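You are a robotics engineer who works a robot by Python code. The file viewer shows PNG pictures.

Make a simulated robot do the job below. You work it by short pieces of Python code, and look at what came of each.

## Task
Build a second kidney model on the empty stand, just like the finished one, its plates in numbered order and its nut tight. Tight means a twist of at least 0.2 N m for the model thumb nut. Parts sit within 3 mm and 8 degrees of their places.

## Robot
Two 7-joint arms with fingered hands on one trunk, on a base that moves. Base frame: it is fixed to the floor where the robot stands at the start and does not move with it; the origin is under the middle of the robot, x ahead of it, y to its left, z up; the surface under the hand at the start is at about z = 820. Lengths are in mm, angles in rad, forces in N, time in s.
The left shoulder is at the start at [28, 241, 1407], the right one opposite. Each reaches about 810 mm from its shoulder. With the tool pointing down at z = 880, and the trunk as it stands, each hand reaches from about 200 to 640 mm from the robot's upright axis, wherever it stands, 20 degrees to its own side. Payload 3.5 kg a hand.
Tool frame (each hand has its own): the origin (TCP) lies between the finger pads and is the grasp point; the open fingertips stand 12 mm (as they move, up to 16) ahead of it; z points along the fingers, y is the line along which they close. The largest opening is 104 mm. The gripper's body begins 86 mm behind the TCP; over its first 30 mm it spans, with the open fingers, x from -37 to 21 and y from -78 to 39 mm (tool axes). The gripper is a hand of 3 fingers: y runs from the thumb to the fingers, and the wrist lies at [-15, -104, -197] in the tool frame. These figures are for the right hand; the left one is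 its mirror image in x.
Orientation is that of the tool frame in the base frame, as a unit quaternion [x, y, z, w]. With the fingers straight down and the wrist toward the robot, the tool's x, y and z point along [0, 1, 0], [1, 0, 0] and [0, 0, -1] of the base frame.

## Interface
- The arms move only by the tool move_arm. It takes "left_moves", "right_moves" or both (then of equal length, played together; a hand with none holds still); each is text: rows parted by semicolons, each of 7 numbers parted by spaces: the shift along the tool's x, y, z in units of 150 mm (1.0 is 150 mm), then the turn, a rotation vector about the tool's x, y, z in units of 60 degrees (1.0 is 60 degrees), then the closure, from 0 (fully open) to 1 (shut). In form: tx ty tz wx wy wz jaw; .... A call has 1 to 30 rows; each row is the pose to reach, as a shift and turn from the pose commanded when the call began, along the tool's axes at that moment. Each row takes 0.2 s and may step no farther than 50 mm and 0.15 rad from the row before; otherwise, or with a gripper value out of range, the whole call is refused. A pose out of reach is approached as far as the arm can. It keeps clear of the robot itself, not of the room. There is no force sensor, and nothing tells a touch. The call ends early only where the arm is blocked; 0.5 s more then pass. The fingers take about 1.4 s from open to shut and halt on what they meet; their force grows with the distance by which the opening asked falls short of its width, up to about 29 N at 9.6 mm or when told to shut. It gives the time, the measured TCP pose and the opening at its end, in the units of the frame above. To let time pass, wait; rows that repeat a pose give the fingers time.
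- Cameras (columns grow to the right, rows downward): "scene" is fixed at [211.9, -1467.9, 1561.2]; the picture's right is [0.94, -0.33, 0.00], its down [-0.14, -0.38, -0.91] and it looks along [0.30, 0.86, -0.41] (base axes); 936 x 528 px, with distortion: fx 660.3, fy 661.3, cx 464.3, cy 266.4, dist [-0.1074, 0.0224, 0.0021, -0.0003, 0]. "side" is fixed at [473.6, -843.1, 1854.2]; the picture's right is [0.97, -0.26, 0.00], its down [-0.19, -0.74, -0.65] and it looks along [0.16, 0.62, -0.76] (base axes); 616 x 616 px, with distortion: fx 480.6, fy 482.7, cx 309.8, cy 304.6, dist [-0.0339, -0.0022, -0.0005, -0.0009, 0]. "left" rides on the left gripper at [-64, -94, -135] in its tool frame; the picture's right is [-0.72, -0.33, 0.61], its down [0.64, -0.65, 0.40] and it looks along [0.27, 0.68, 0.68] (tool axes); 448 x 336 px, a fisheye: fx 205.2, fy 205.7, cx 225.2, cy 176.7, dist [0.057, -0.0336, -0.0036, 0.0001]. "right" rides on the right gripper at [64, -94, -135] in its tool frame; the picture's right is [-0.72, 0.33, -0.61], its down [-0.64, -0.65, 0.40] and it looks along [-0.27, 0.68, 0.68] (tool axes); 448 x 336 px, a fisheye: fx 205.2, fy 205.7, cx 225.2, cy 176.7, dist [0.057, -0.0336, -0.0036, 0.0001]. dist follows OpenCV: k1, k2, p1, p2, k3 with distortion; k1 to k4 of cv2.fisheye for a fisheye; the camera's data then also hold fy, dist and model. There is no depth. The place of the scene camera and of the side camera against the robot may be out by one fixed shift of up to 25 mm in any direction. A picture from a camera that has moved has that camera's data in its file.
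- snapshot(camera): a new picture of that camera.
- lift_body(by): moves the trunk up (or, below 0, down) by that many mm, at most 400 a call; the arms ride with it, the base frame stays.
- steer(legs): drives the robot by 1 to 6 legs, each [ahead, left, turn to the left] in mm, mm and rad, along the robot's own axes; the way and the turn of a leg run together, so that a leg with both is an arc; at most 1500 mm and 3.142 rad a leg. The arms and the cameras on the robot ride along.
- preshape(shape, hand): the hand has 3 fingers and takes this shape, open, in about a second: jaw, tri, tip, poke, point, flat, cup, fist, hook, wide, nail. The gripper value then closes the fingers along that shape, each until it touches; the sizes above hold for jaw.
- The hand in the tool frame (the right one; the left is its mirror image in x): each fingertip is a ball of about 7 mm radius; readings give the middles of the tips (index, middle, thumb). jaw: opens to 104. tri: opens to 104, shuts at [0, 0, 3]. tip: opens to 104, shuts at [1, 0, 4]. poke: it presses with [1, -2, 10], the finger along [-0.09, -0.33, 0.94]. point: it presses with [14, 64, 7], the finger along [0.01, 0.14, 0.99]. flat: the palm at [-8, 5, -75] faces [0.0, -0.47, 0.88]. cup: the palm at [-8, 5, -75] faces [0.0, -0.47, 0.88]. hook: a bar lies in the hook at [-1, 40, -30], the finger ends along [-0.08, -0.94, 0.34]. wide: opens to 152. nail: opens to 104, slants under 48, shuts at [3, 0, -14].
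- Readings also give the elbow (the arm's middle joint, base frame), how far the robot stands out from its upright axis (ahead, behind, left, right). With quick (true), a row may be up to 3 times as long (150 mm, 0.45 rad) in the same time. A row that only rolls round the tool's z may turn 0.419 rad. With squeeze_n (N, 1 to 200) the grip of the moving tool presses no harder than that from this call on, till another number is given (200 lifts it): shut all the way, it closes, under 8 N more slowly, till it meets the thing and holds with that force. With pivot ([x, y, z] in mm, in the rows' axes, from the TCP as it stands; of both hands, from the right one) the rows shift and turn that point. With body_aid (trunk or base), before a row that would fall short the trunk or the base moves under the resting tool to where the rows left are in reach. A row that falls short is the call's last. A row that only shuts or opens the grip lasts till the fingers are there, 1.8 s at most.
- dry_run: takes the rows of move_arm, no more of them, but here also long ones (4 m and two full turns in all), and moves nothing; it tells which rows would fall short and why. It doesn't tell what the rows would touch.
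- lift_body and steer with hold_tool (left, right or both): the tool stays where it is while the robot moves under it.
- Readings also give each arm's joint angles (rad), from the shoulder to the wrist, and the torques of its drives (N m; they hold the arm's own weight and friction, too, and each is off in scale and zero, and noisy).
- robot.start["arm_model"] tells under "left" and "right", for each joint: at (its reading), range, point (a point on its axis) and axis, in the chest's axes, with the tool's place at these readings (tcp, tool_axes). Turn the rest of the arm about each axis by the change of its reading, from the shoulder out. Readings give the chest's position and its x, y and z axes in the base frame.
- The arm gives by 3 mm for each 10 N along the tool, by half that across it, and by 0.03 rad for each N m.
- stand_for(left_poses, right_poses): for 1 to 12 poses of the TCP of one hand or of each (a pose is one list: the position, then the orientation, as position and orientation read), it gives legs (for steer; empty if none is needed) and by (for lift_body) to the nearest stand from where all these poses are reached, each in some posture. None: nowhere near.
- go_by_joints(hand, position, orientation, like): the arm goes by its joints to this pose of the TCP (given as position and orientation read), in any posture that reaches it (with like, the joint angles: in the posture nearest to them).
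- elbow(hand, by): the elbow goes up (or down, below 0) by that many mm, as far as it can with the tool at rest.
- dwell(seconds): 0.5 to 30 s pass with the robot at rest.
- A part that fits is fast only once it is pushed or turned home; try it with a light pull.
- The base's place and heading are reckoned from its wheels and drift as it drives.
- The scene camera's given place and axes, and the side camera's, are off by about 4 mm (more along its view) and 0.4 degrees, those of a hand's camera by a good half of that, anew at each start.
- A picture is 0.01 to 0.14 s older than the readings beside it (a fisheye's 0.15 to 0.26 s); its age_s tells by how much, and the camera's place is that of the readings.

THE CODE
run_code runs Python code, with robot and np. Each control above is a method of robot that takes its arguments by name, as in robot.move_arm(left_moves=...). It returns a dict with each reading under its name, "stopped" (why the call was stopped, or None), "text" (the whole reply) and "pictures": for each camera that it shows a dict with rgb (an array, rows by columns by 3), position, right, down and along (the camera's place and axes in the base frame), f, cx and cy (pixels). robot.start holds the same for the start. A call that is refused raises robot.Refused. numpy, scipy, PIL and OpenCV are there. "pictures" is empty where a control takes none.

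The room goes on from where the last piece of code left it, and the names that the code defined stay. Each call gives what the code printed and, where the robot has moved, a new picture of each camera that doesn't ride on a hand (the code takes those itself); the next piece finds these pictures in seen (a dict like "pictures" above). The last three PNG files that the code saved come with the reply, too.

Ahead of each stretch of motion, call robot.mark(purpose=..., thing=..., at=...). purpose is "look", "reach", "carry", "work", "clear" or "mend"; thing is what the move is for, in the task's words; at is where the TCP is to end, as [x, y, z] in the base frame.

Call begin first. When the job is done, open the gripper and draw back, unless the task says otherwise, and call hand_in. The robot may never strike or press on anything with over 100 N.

Request:
begin()

```text
The code runs in /workdir/runs/start0.
time_s: 0.0
left_position: [401.7, 82.9, 1154.1]
left_orientation: [0.708, 0.707, 0.0, 0.0]
left_finger_gap: 103.8
left_shape: jaw
left_fingertips: [[-5.8, 57.1, 3.0], [11.0, 58.3, 3.9], [0.4, -58.8, 2.0]]
left_joint angles: [0.417, -0.003, -0.557, 2.225, -0.15, -2.009, 0.478]
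left_joint torques: [6.05, -1.67, 0.96, 6.11, -0.24, 0.83, -0.03]
left_elbow: [167.0, 223.5, 1138.8]
right_position: [434.7, -211.3, 1148.2]
right_orientation: [0.707, 0.707, 0.0, 0.0]
right_finger_gap: 103.6
right_shape: jaw
right_fingertips: [[6.2, 58.2, 3.3], [-11.7, 60.1, 3.9], [-0.7, -58.8, 2.4]]
right_joint angles: [0.384, 0.255, -0.209, 2.222, 0.188, -1.881, 0.333]
right_joint torques: [8.7, 1.53, 1.98, 3.33, -0.08, 0.52, 0.01]
right_elbow: [157.2, -310.0, 1143.5]
trunk travel left (down, up): [-501.0, 253.0]
robot x, y, heading: [1.8, 1.2, -0.002]
stands out: [512.0, 240.0, 303.0, 371.0]
chest position: [8.1, 0.1, 1407.7]
chest axes: [[0.9997, 0.0, -0.0224], [0.0, 1.0, 0.0], [0.0224, 0.0, 0.9997]]
at 0 s; pictures: scene, side
```

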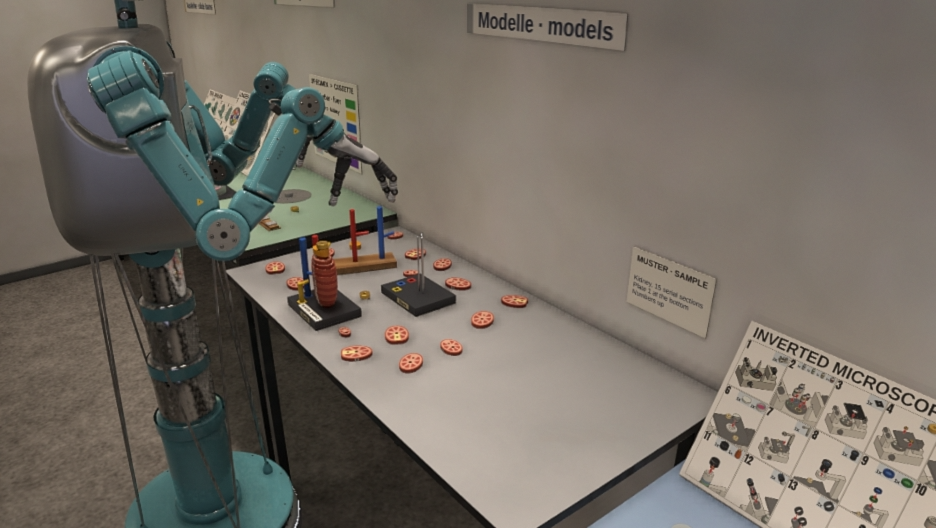

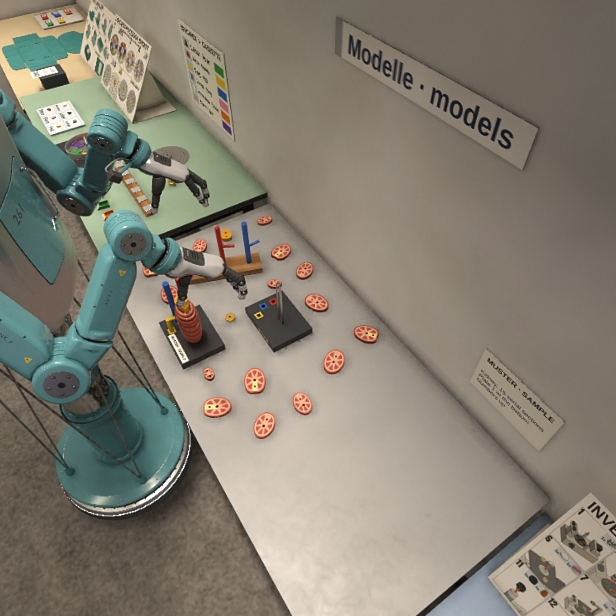

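```python
import cv2, os, json
from PIL import Image
print(robot.start.keys())
print(robot.start['arm_model'])
pics={}
for c in ['scene','side','left','right']:
    r=robot.snapshot(camera=c)
    pics[c]=r['pictures'][c]
    print(c,{k:v for k,v in pics[c].items() if k!='rgb'})
def up(img,box,s,name):
    x0,y0,x1,y1=box
    im=cv2.resize(img[y0:y1,x0:x1],None,fx=s,fy=s,interpolation=cv2.INTER_CUBIC)
    Image.fromarray(im).save(name)
up(pics['scene']['rgb'],(240,180,560,400),4,'a.png')
up(pics['side']['rgb'],(120,190,400,460),4,'b.png')
Image.fromarray(np.vstack([cv2.resize(pics[c]['rgb'],None,fx=2,fy=2,interpolation=cv2.INTER_CUBIC) for c in ['left','right']])).save('c.png')
```

```text
dict_keys(['stopped', 'text', 'time_s', 'left_position', 'left_orientation', 'left_finger_gap', 'left_shape', 'left_fingertips', 'left_joint angles', 'left_joint torques', 'left_elbow', 'right_position', 'right_orientation', 'right_finger_gap', 'right_shape', 'right_fingertips', 'right_joint angles', 'right_joint torques', 'right_elbow', 'trunk travel left (down, up)', 'robot x, y, heading', 'stands out', 'chest position', 'chest axes', 'pictures', 'arm_model'])
{'left': {'at': [0.41748, -0.00436, -0.55728, 2.22495, -0.14975, -2.00922, 0.47857], 'range': [[-1.15192, 2.96706], [-0.40143, 2.56563], [-2.56563, 2.56563], [0.03491, 2.51327], [-2.86234, 2.86234], [-2.00713, 2.00713], [-3.00197, 3.00197]], 'point': [[20.0, 173.5, 0.0], [20.0, 240.5, 0.0], [56.7, 240.1, -82.7], [164.6, 224.0, -265.7], [220.1, 177.5, -206.5], [289.8, 98.6, -49.2], [323.9, 98.6, -92.4]], 'axis': [[0.0, -1.0, 0.0], [0.9141, 0.0, 0.4055], [-0.4055, 0.0043, 0.9141], [-0.485, -0.8487, -0.2111], [-0.3681, 0.4171, -0.831], [-0.3612, -0.8877, -0.2855], [-0.6194, -0.0005, 0.7851]], 'slides': [False, False, False, False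, False, False, False], 'tcp': [398.6, 83.6, -244.1], 'tool_axes': [[-0.0004, 1.0, 0.0003], [0.9998, 0.0004, 0.0222], [0.0222, 0.0003, -0.9998]]}, 'right': {'at': [0.38415, 0.25464, -0.20874, 2.2218, 0.18832, -1.88094, 0.33388], 'range': [[-1.15192, 2.96706], [-0.40143, 2.56563], [-2.56563, 2.56563], [0.03491, 2.51327], [-2.86234, 2.86234], [-2.00713, 2.00713], [-3.00197, 3.00197]], 'point': [[20.0, -173.5, 0.0], [20.0, -240.5, 0.0], [52.8, -263.3, -81.2], [156.0, -310.7, -261.5], [226.5, -285.2, -205.4], [324.4, -226.1, -54.6], [358.5, -226.1, -97.7]], 'axis': [[0.0, -1.0, 0.0], [-0.9271, 0.0, -0.3748], [0.3627, -0.2519, -0.8972], [0.0998, -0.9467, 0.3061], [0.5172, 0.3122, 0.7969], [0.2572, -0.9448, 0.2032], [0.6195, -0.0002, -0.785]], 'slides': [False, False, False, False, False, False, False], 'tcp': [433.2, -211.0, -249.4], 'tool_axes': [[0.0001, 1.0, -0.0001], [0.9998, -0.0001, 0.0223], [0.0223, -0.0001, -0.9998]]}}
scene {'position': array([  211.9, -1467.9,  1561.2]), 'right': array([ 0.943 , -0.3327,  0.    ]), 'down': array([-0.1352, -0.3834, -0.9136]), 'along': array([ 0.3039,  0.8616, -0.4065]), 'f': 660.3, 'cx': 464.3, 'cy': 266.4, 'fy': 661.3, 'dist': array([-0.1074,  0.0224,  0.0021, -0.0003,  0.    ]), 'model': 'radial', 'age_s': 0.063}
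side {'position': array([ 473.6, -843.1, 1854.2]), 'right': array([ 0.9669, -0.255 ,  0.    ]), 'down': array([-0.1948, -0.7387, -0.6452]), 'along': array([ 0.1645,  0.6239, -0.764 ]), 'f': 480.6, 'cx': 309.8, 'cy': 304.6, 'fy': 482.7, 'dist': array([-0.0339, -0.0022, -0.0005, -0.0009,  0.    ]), 'model': 'radial', 'age_s': 0.06}
left {'position': array([ 306.6,   18.9, 1289.6]), 'right': array([-0.327 , -0.7191, -0.6131]), 'down': array([-0.6532,  0.6409, -0.4033]), 'along': array([ 0.6829,  0.2686, -0.6793]), 'f': 205.2, 'cx': 225.2, 'cy': 176.7, 'fy': 205.7, 'dist': array([ 0.057 , -0.0336, -0.0036,  0.0001]), 'model': 'fisheye', 'age_s': 0.197}
right {'position': array([ 341.3, -147.8, 1283.4]), 'right': array([ 0.3265, -0.7187,  0.6139]), 'down': array([-0.6517, -0.6415, -0.4046]), 'along': array([ 0.6846, -0.268 , -0.6779]), 'f': 205.2, 'cx': 225.2, 'cy': 176.7, 'fy': 205.7, 'dist': array([ 0.057 , -0.0336, -0.0036,  0.0001]), 'model': 'fisheye', 'age_s': 0.239}
at 0 s; pictures: a.png, b.png, c.png
```

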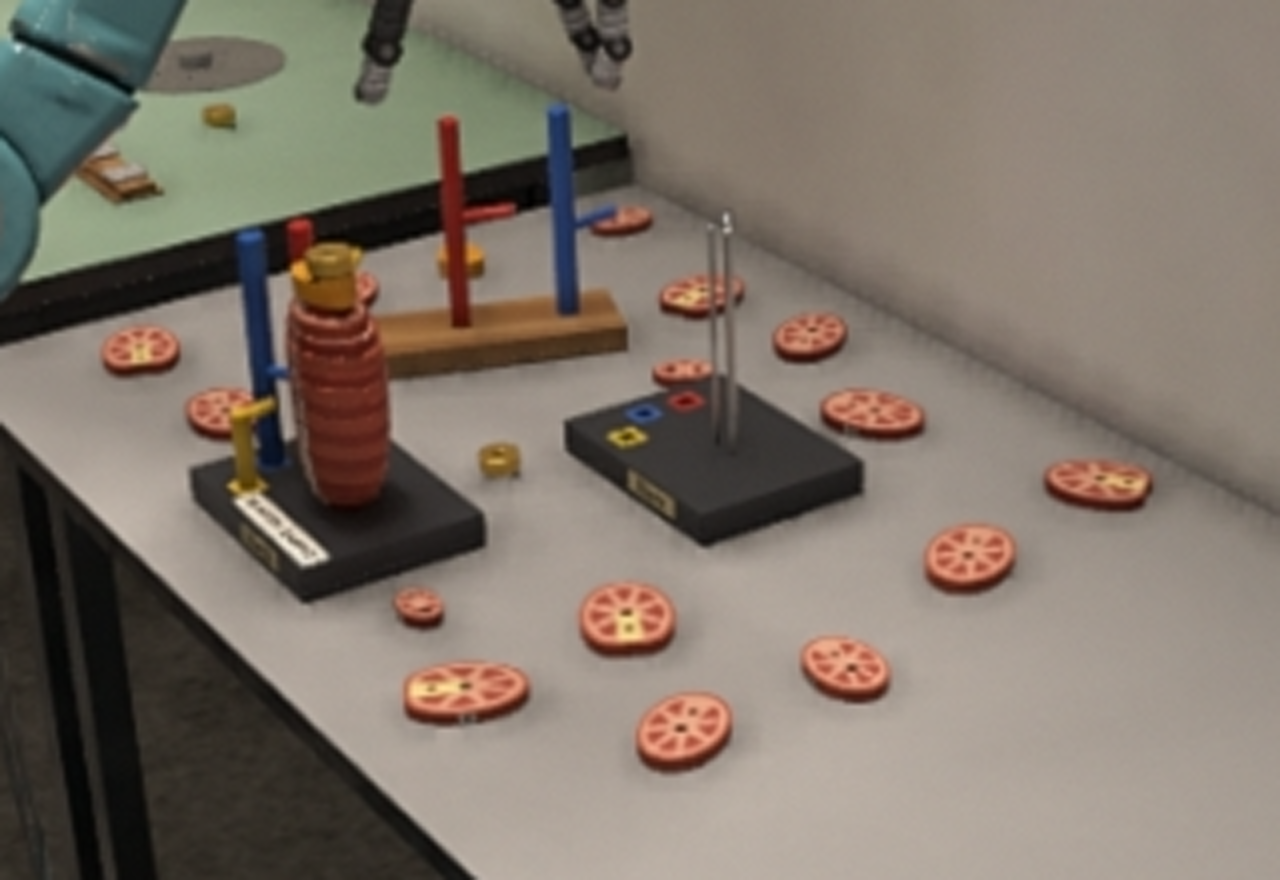

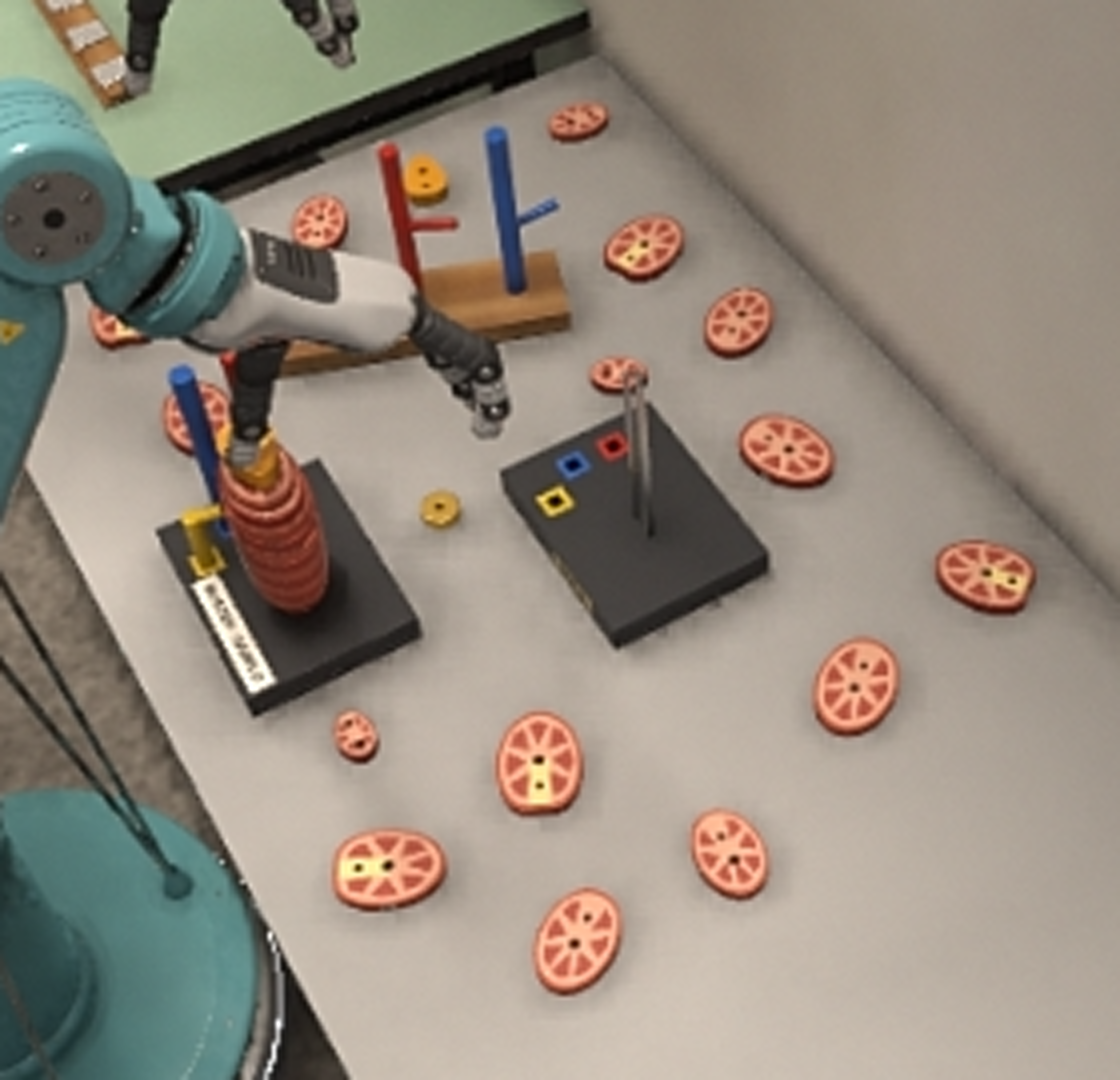

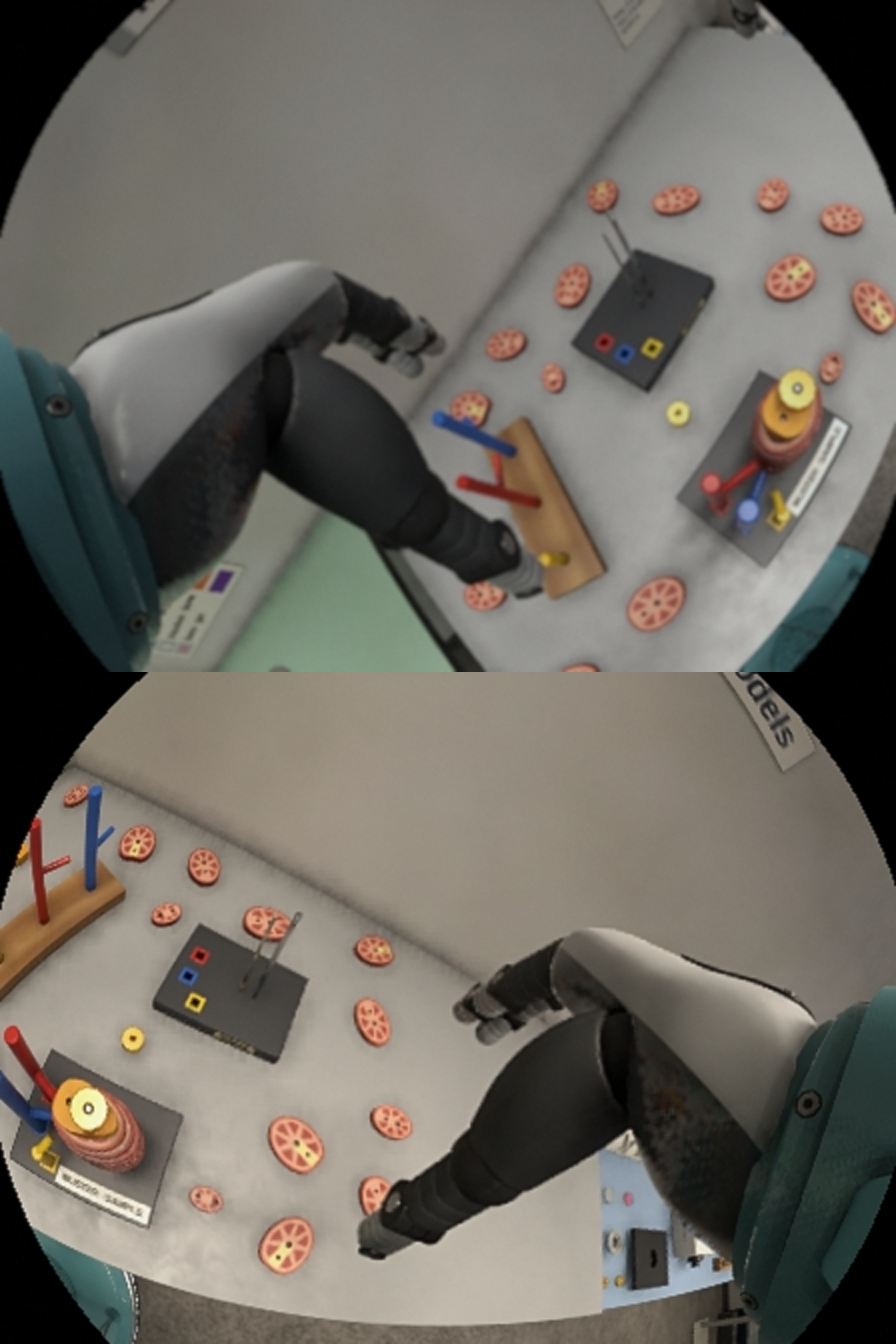

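```python
from scipy.spatial.transform import Rotation as Rot
def camR(p):
    R=np.array([p['right'],p['down'],p['along']],float)
    u,s,vt=np.linalg.svd(R); return u@vt
def proj(p,P):
    P=np.asarray(P,float); sh=P.shape[:-1]
    Q=(P.reshape(-1,3)-np.asarray(p['position']))@camR(p).T
    d=p['dist']
    if p['model']=='fisheye':
        r=np.hypot(Q[:,0],Q[:,1])+1e-9; th=np.arctan2(r,Q[:,2])
        td=th*(1+d[0]*th**2+d[1]*th**4+d[2]*th**6+d[3]*th**8)
        x=Q[:,0]/r*td; y=Q[:,1]/r*td
    else:
        a=Q[:,0]/Q[:,2]; b=Q[:,1]/Q[:,2]; r2=a*a+b*b
        k=1+d[0]*r2+d[1]*r2**2+d[4]*r2**3
        x=a*k+2*d[2]*a*b+d[3]*(r2+2*a*a); y=b*k+d[2]*(r2+2*b*b)+2*d[3]*a*b
    return np.stack([x*p['f']+p['cx'],y*p['fy']+p['cy']],-1).reshape(sh+(2,))
def ray(p,uv):
    uv=np.asarray(uv,float); sh=uv.shape[:-1]; uv=uv.reshape(-1,2)
    x=(uv[:,0]-p['cx'])/p['f']; y=(uv[:,1]-p['cy'])/p['fy']; d=p['dist']
    if p['model']=='fisheye':
        td=np.hypot(x,y)+1e-12; th=td.copy()
        for i in range(20):
            f=th*(1+d[0]*th**2+d[1]*th**4+d[2]*th**6+d[3]*th**8)-td
            g=1+3*d[0]*th**2+5*d[1]*th**4+7*d[2]*th**6+9*d[3]*th**8
            th-=f/g
        v=np.stack([x/td*np.sin(th),y/td*np.sin(th),np.cos(th)],-1)
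    else:
        a,b=x.copy(),y.copy()
        for i in range(30):
            r2=a*a+b*b;k=1+d[0]*r2+d[1]*r2**2+d[4]*r2**3
            a=(x-2*d[2]*a*b-d[3]*(r2+2*a*a))/k; b=(y-d[2]*(r2+2*b*b)-2*d[3]*a*b)/k
        v=np.stack([a,b,np.ones_like(a)],-1); v/=np.linalg.norm(v,axis=1)[:,None]
    return (v@camR(p)).reshape(sh+(3,))
def onz(p,uv,z):
    v=ray(p,uv); o=np.asarray(p['position'])
    return o+v*((z-o[2])/v[...,2])[...,None]
def tri(obs):
    A=np.zeros((3,3));b=np.zeros(3)
    for p,uv in obs:
        v=ray(p,uv);M=np.eye(3)-np.outer(v,v);A+=M;b+=M@np.asarray(p['position'])
    X=np.linalg.solve(A,b)
    return X,[np.round(proj(p,X)-np.array(uv),1) for p,uv in obs]
def ortho(p,xr,yr,z,s=2,grid=50,rgb=None):
    # picture: up = +x, right = -y
    xs=np.arange(xr[1],xr[0],-1/s); ys=np.arange(yr[1],yr[0],-1/s)
    X,Y=np.meshgrid(xs,ys,indexing='ij')
    uv=proj(p,np.stack([X,Y,np.full_like(X,z)],-1)).astype(np.float32)
    im=cv2.remap(p['rgb'] if rgb is None else rgb,uv[...,0],uv[...,1],cv2.INTER_CUBIC)
    if grid:
        for x in range(int(np.ceil(xr[0]/grid)*grid),int(xr[1]),grid):
            r=int((xr[1]-x)*s); cv2.line(im,(0,r),(8,r),(0,255,0),1); cv2.putText(im,str(x),(10,r+4),0,0.4,(0,255,0),1)
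        for y in range(int(np.ceil(yr[0]/grid)*grid),int(yr[1]),grid):
            c=int((yr[1]-y)*s); cv2.line(im,(c,0),(c,8),(0,255,0),1); cv2.putText(im,str(y),(c-10,20),0,0.4,(0,255,0),1)
    return im
def save(im,n): Image.fromarray(im).save(n)
p0=dict(pics)
# nut
print(tri([(p0['scene'],(240+499/4-.5,180+453/4-.5)),(p0['side'],(120+439/4-.5,190+506/4-.5))]))
print(tri([(p0['left'],(678/2-.5,413/2-.5)),(p0['right'],(133/2-.5,(1039-672)/2-.5))]))
print(tri([(p0['scene'],(240+681/4-.5,180+728/4-.5)),(p0['side'],(120+575/4-.5,190+943/4-.5))]))
save(ortho(p0['side'],(250,850),(-450,450),828,1.5),'a.png')
save(ortho(p0['right'],(250,850),(-450,450),828,1.5),'b.png')
save(ortho(p0['left'],(250,850),(-450,450),828,1.5),'c.png')
```

```text
(array([469.32935924,  10.43654125, 830.46875616]), [array([0.6, 0.1]), array([-0.5, -0.1])])
(array([464.26464928,  -9.34883402, 830.57012376]), [array([-0.4, -0.3]), array([-0.3,  0.4])])
(array([ 496.22316608, -326.55368338,  823.98667909]), [array([0.9, 0.1]), array([-0.8, -0.1])])
at 0 s; pictures: a.png, b.png, c.png
```

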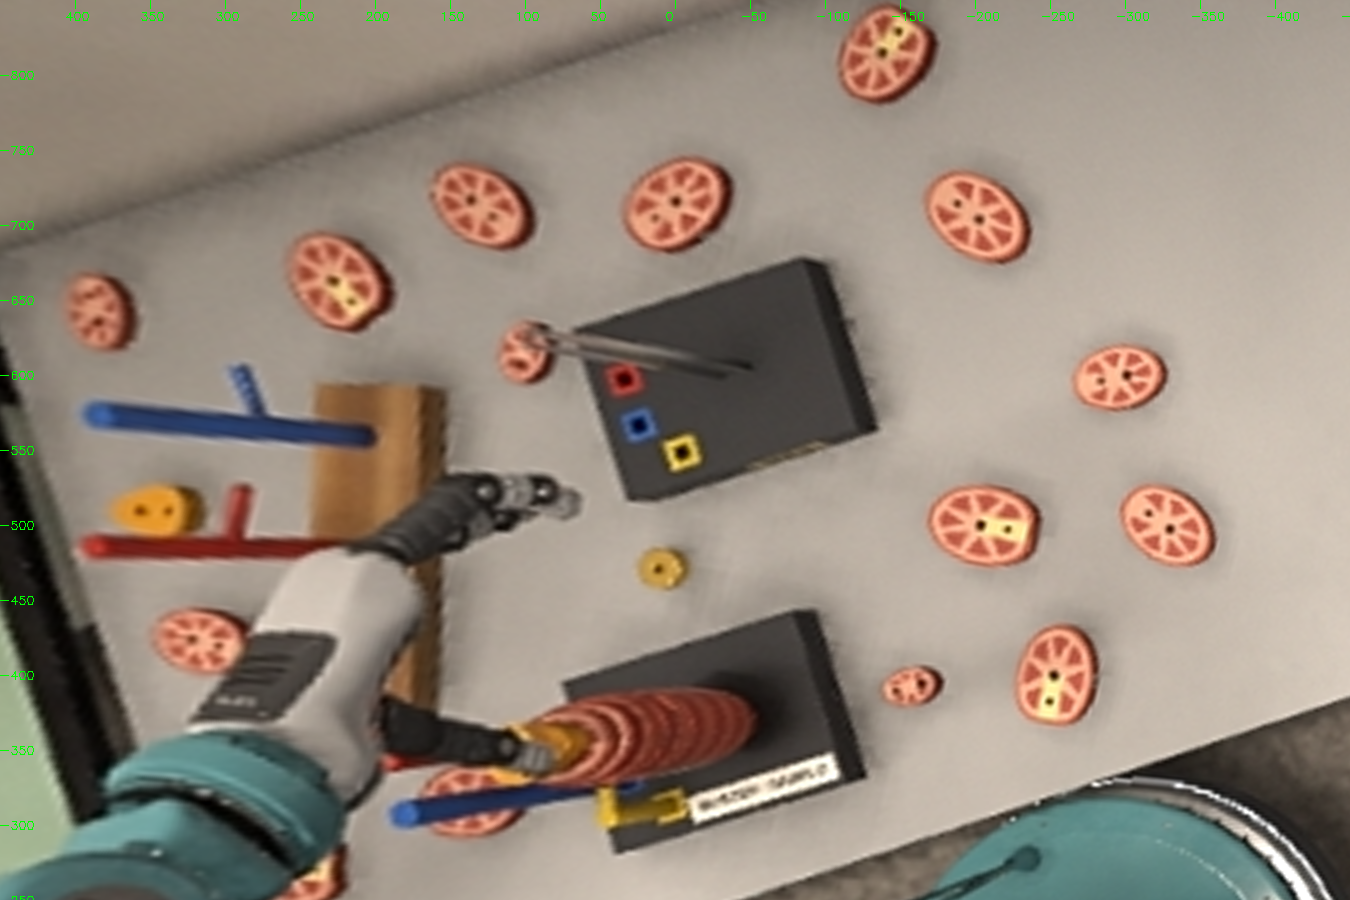

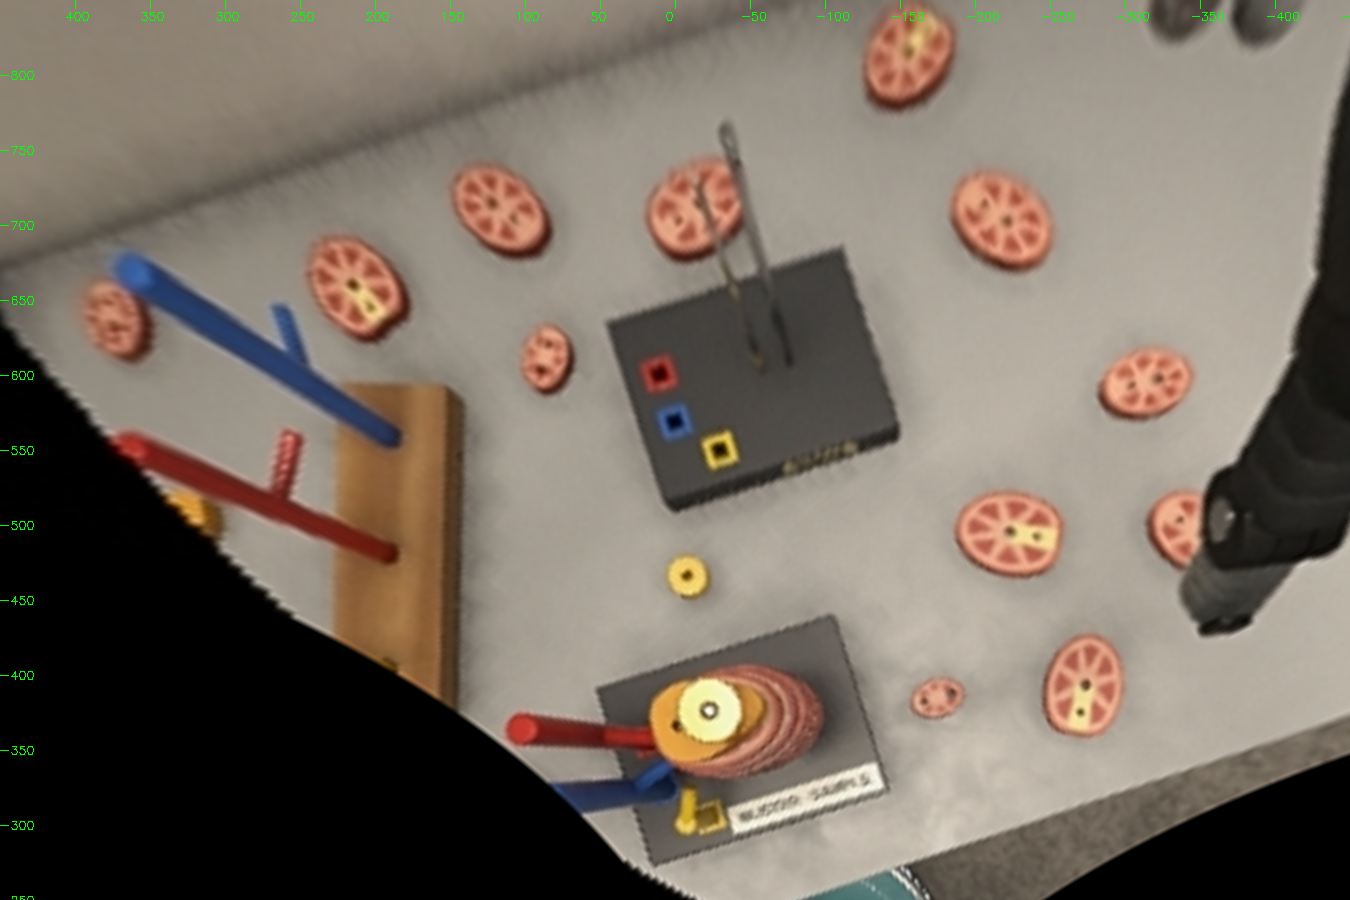

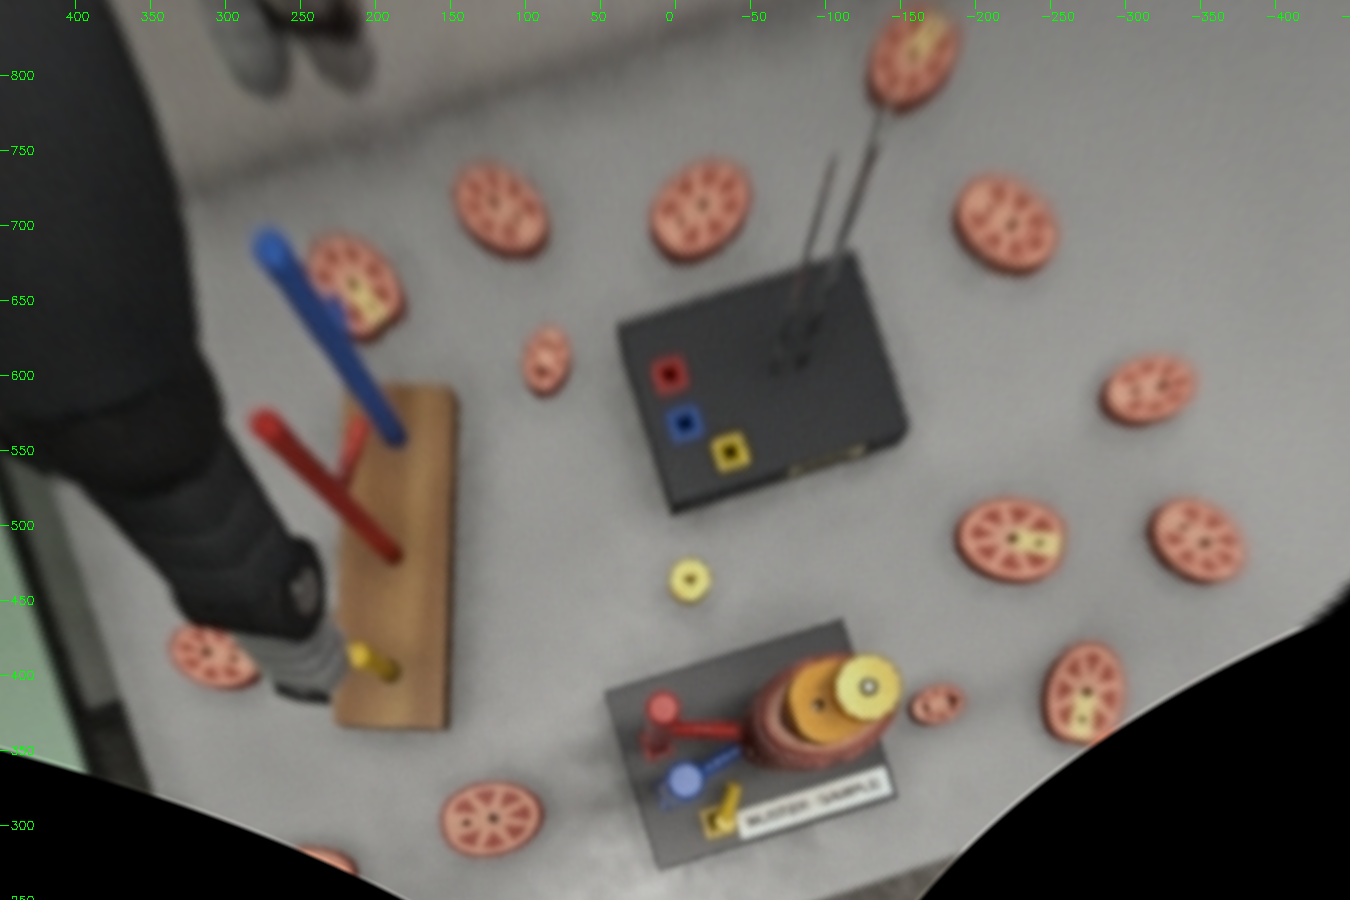

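```python
a=[robot.snapshot(camera='right')['pictures']['right']['rgb'].astype(float) for i in range(3)]
print(np.abs(a[0]-a[1]).mean(),np.abs(a[0]-a[2]).mean())
a=[robot.snapshot(camera='scene')['pictures']['scene']['rgb'].astype(float) for i in range(2)]
print(np.abs(a[0]-a[1]).mean())
def crop(img,box,s):
    x0,y0,x1,y1=box
    return cv2.resize(img[y0:y1,x0:x1],None,fx=s,fy=s,interpolation=cv2.INTER_LANCZOS4)
save(crop(p0['scene']['rgb'],(615,235,725,345),7),'a.png')
save(crop(p0['scene']['rgb'],(280,195,470,340),7),'b.png')
save(crop(p0['right']['rgb'],(0,40,220,310),5),'c.png')
```

```text
16.451205091411566 2.807176516439909
0.7997968466718467
at 0 s; pictures: a.png, b.png, c.png
```

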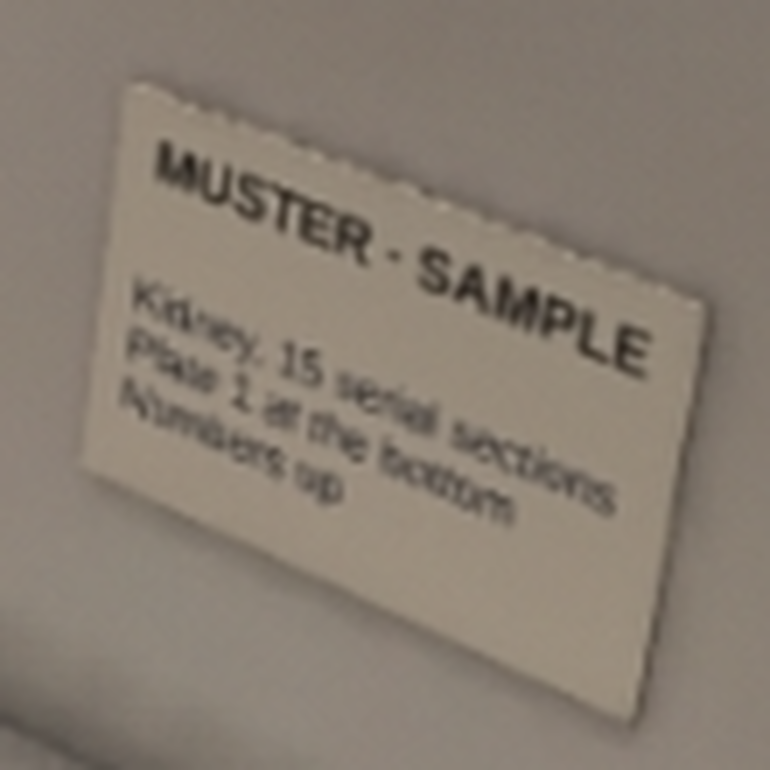

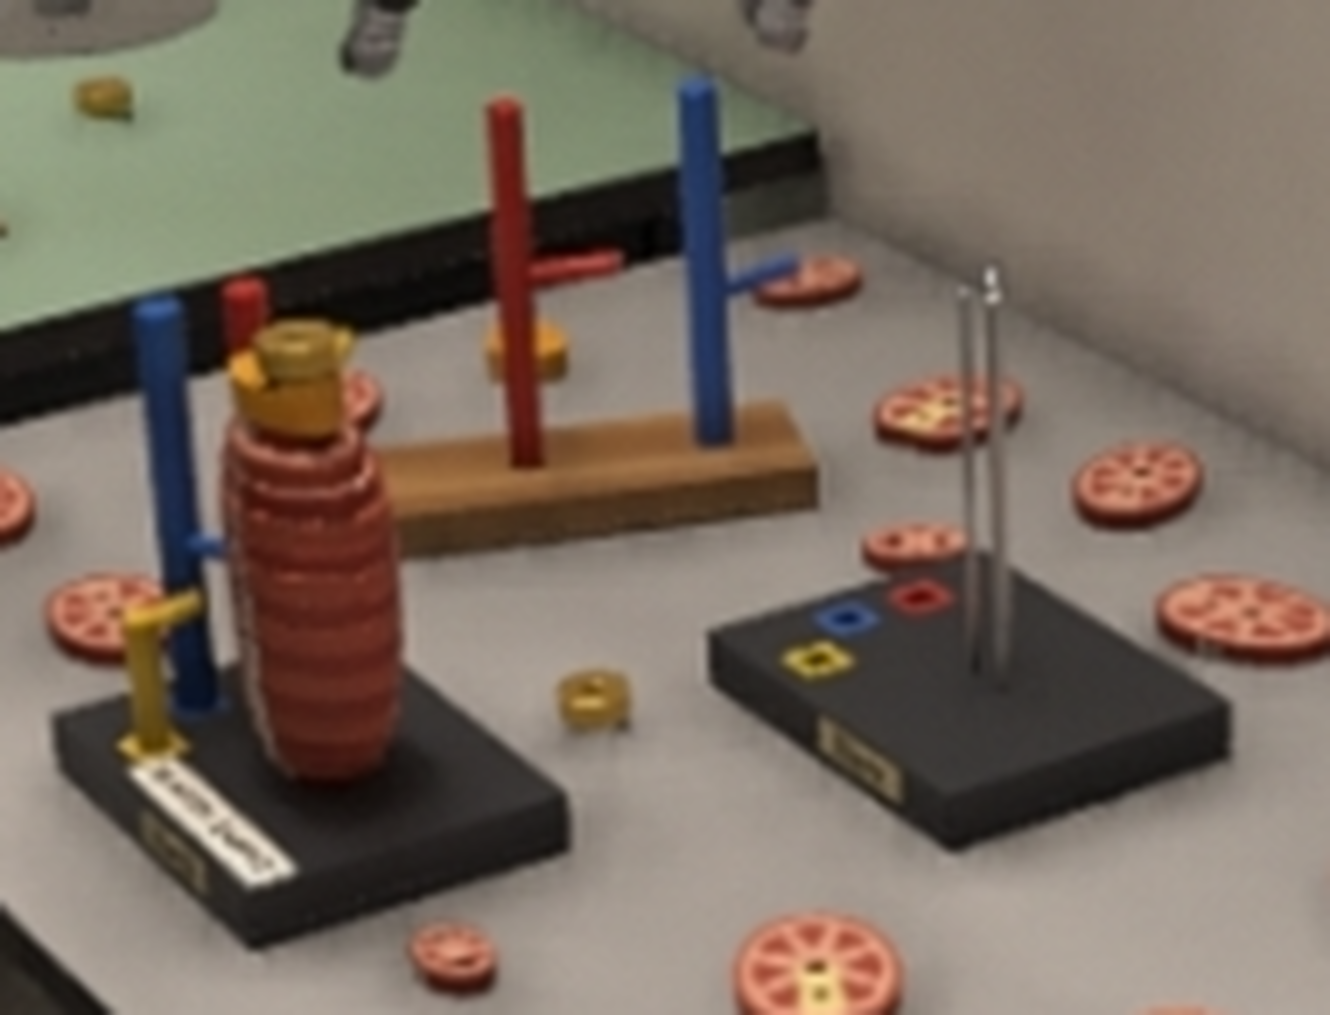

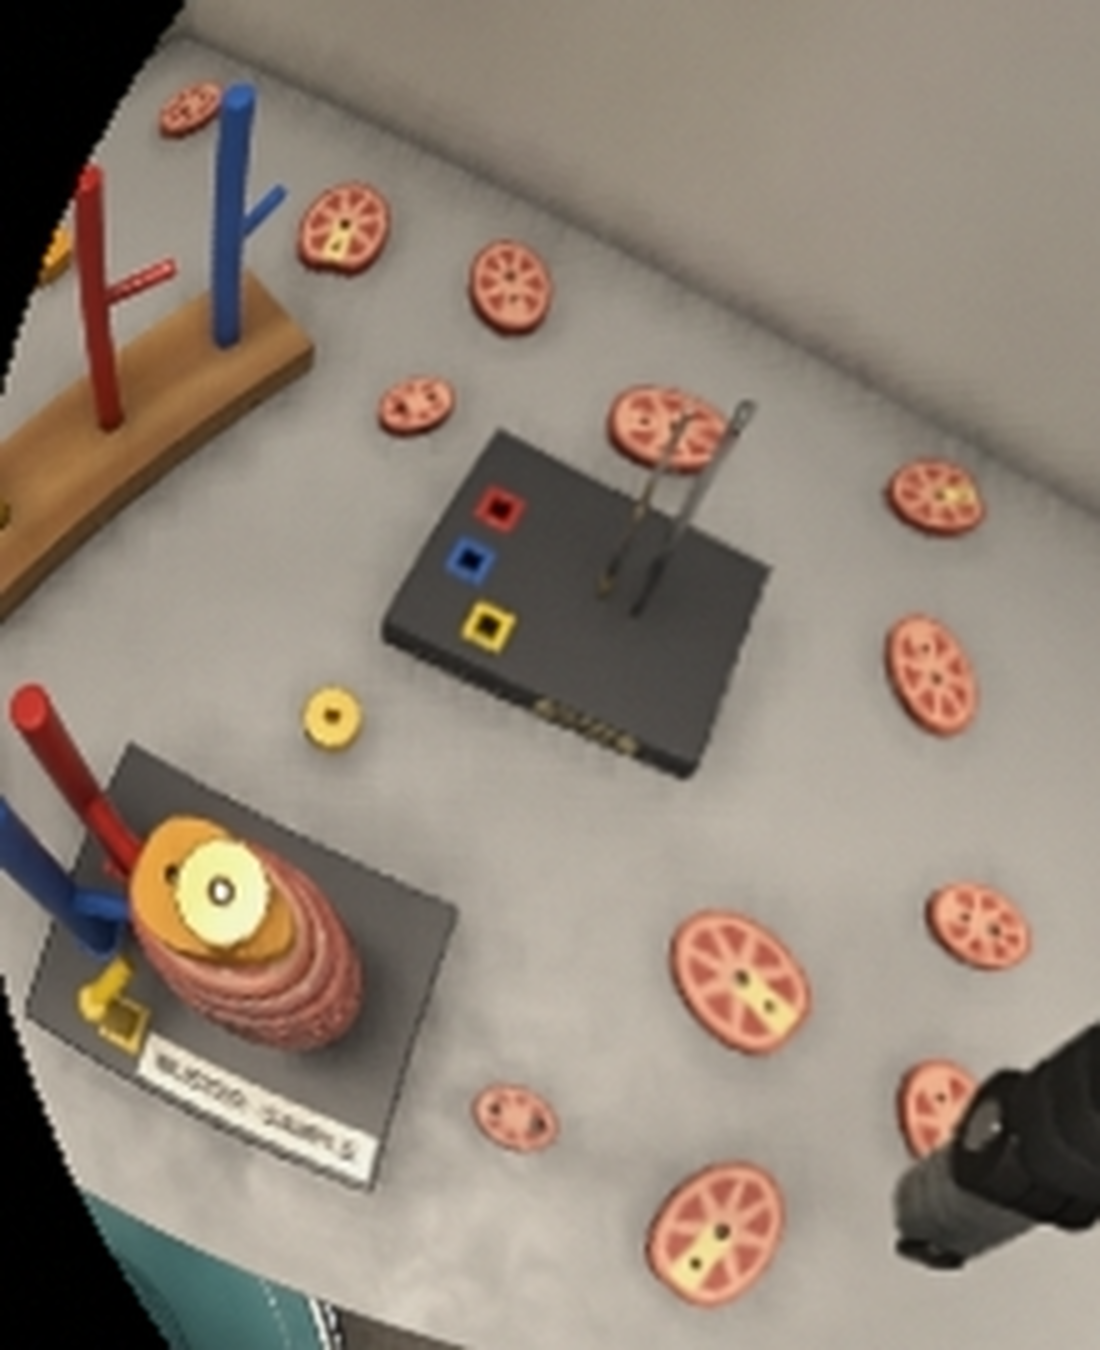

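```python
def snap(c,n=1):
    ps=[robot.snapshot(camera=c)['pictures'][c] for i in range(n)]
    p=dict(ps[0]); st=np.array([q['rgb'].astype(float) for q in ps]); p['all']=st
    p['rgb']=np.clip(np.median(st,0) if n>2 else st.mean(0),0,255).astype(np.uint8)
    return p
p0={c:snap(c,9) for c in ['scene','side','left','right']}
for c in p0: print(c,np.round(p0[c]['all'].mean((1,2,3)),1), np.round([np.abs(a-p0[c]['rgb']).mean() for a in p0[c]['all']],1))
PL={'A':(815,-140),'B':(705,-200),'C':(714,0),'D':(712,130),'E':(662,222),'F':(642,384),'G':(615,100),'H':(598,-296),'I':(500,-205),'J':(500,-328),'K':(400,-254),'L':(392,-158),'M':(423,317),'N':(315,135),'O':(260,240),'ad':(510,345),'nut':(470,10)}
def sheet(ims,nc):
    h=max(i.shape[0] for i in ims);w=max(i.shape[1] for i in ims)
    nr=(len(ims)+nc-1)//nc
    S=np.zeros((nr*h,nc*w,3),np.uint8)
    for k,i in enumerate(ims): S[k//nc*h:k//nc*h+i.shape[0],k%nc*w:k%nc*w+i.shape[1]]=i
    return S
def lab(im,t):
    im=np.ascontiguousarray(im); cv2.putText(im,str(t),(3,16),0,0.6,(0,255,0),2); return im
ims=[];ims2=[]
for k,(x,y) in PL.items():
    ims.append(lab(ortho(p0['side'],(x-45,x+45),(y-45,y+45),826,3,0),k))
    u,v=proj(p0['scene'],[x,y,822]).round().astype(int)
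    ims2.append(lab(crop(p0['scene']['rgb'],(u-20,v-15,u+20,v+15),8),k))
save(sheet(ims,5),'a.png'); save(sheet(ims2,4),'b.png')
```

```text
scene [108.6 108.6 108.6 108.6 108.6 108.6 108.6 108.6 108.6] [0.5 0.5 0.5 0.5 0.5 0.5 0.5 0.5 0.5]
side [125. 125. 125. 125. 125. 125. 125. 125. 125.] [0.5 0.5 0.5 0.5 0.5 0.5 0.5 0.5 0.5]
left [121.9 123.3 105.  109.  106.2 109.2 116.3 119.  120.6] [ 5.6  7.  11.3  7.3 10.1  7.1  0.   2.7  4.4]
right [103.6 103.6 105.2 104.7 103.5  99.  115.7 107.   93.4] [ 0.5  0.5  1.2  0.8  0.6  5.  11.8  3.  10.6]
at 0 s; pictures: a.png, b.png
```

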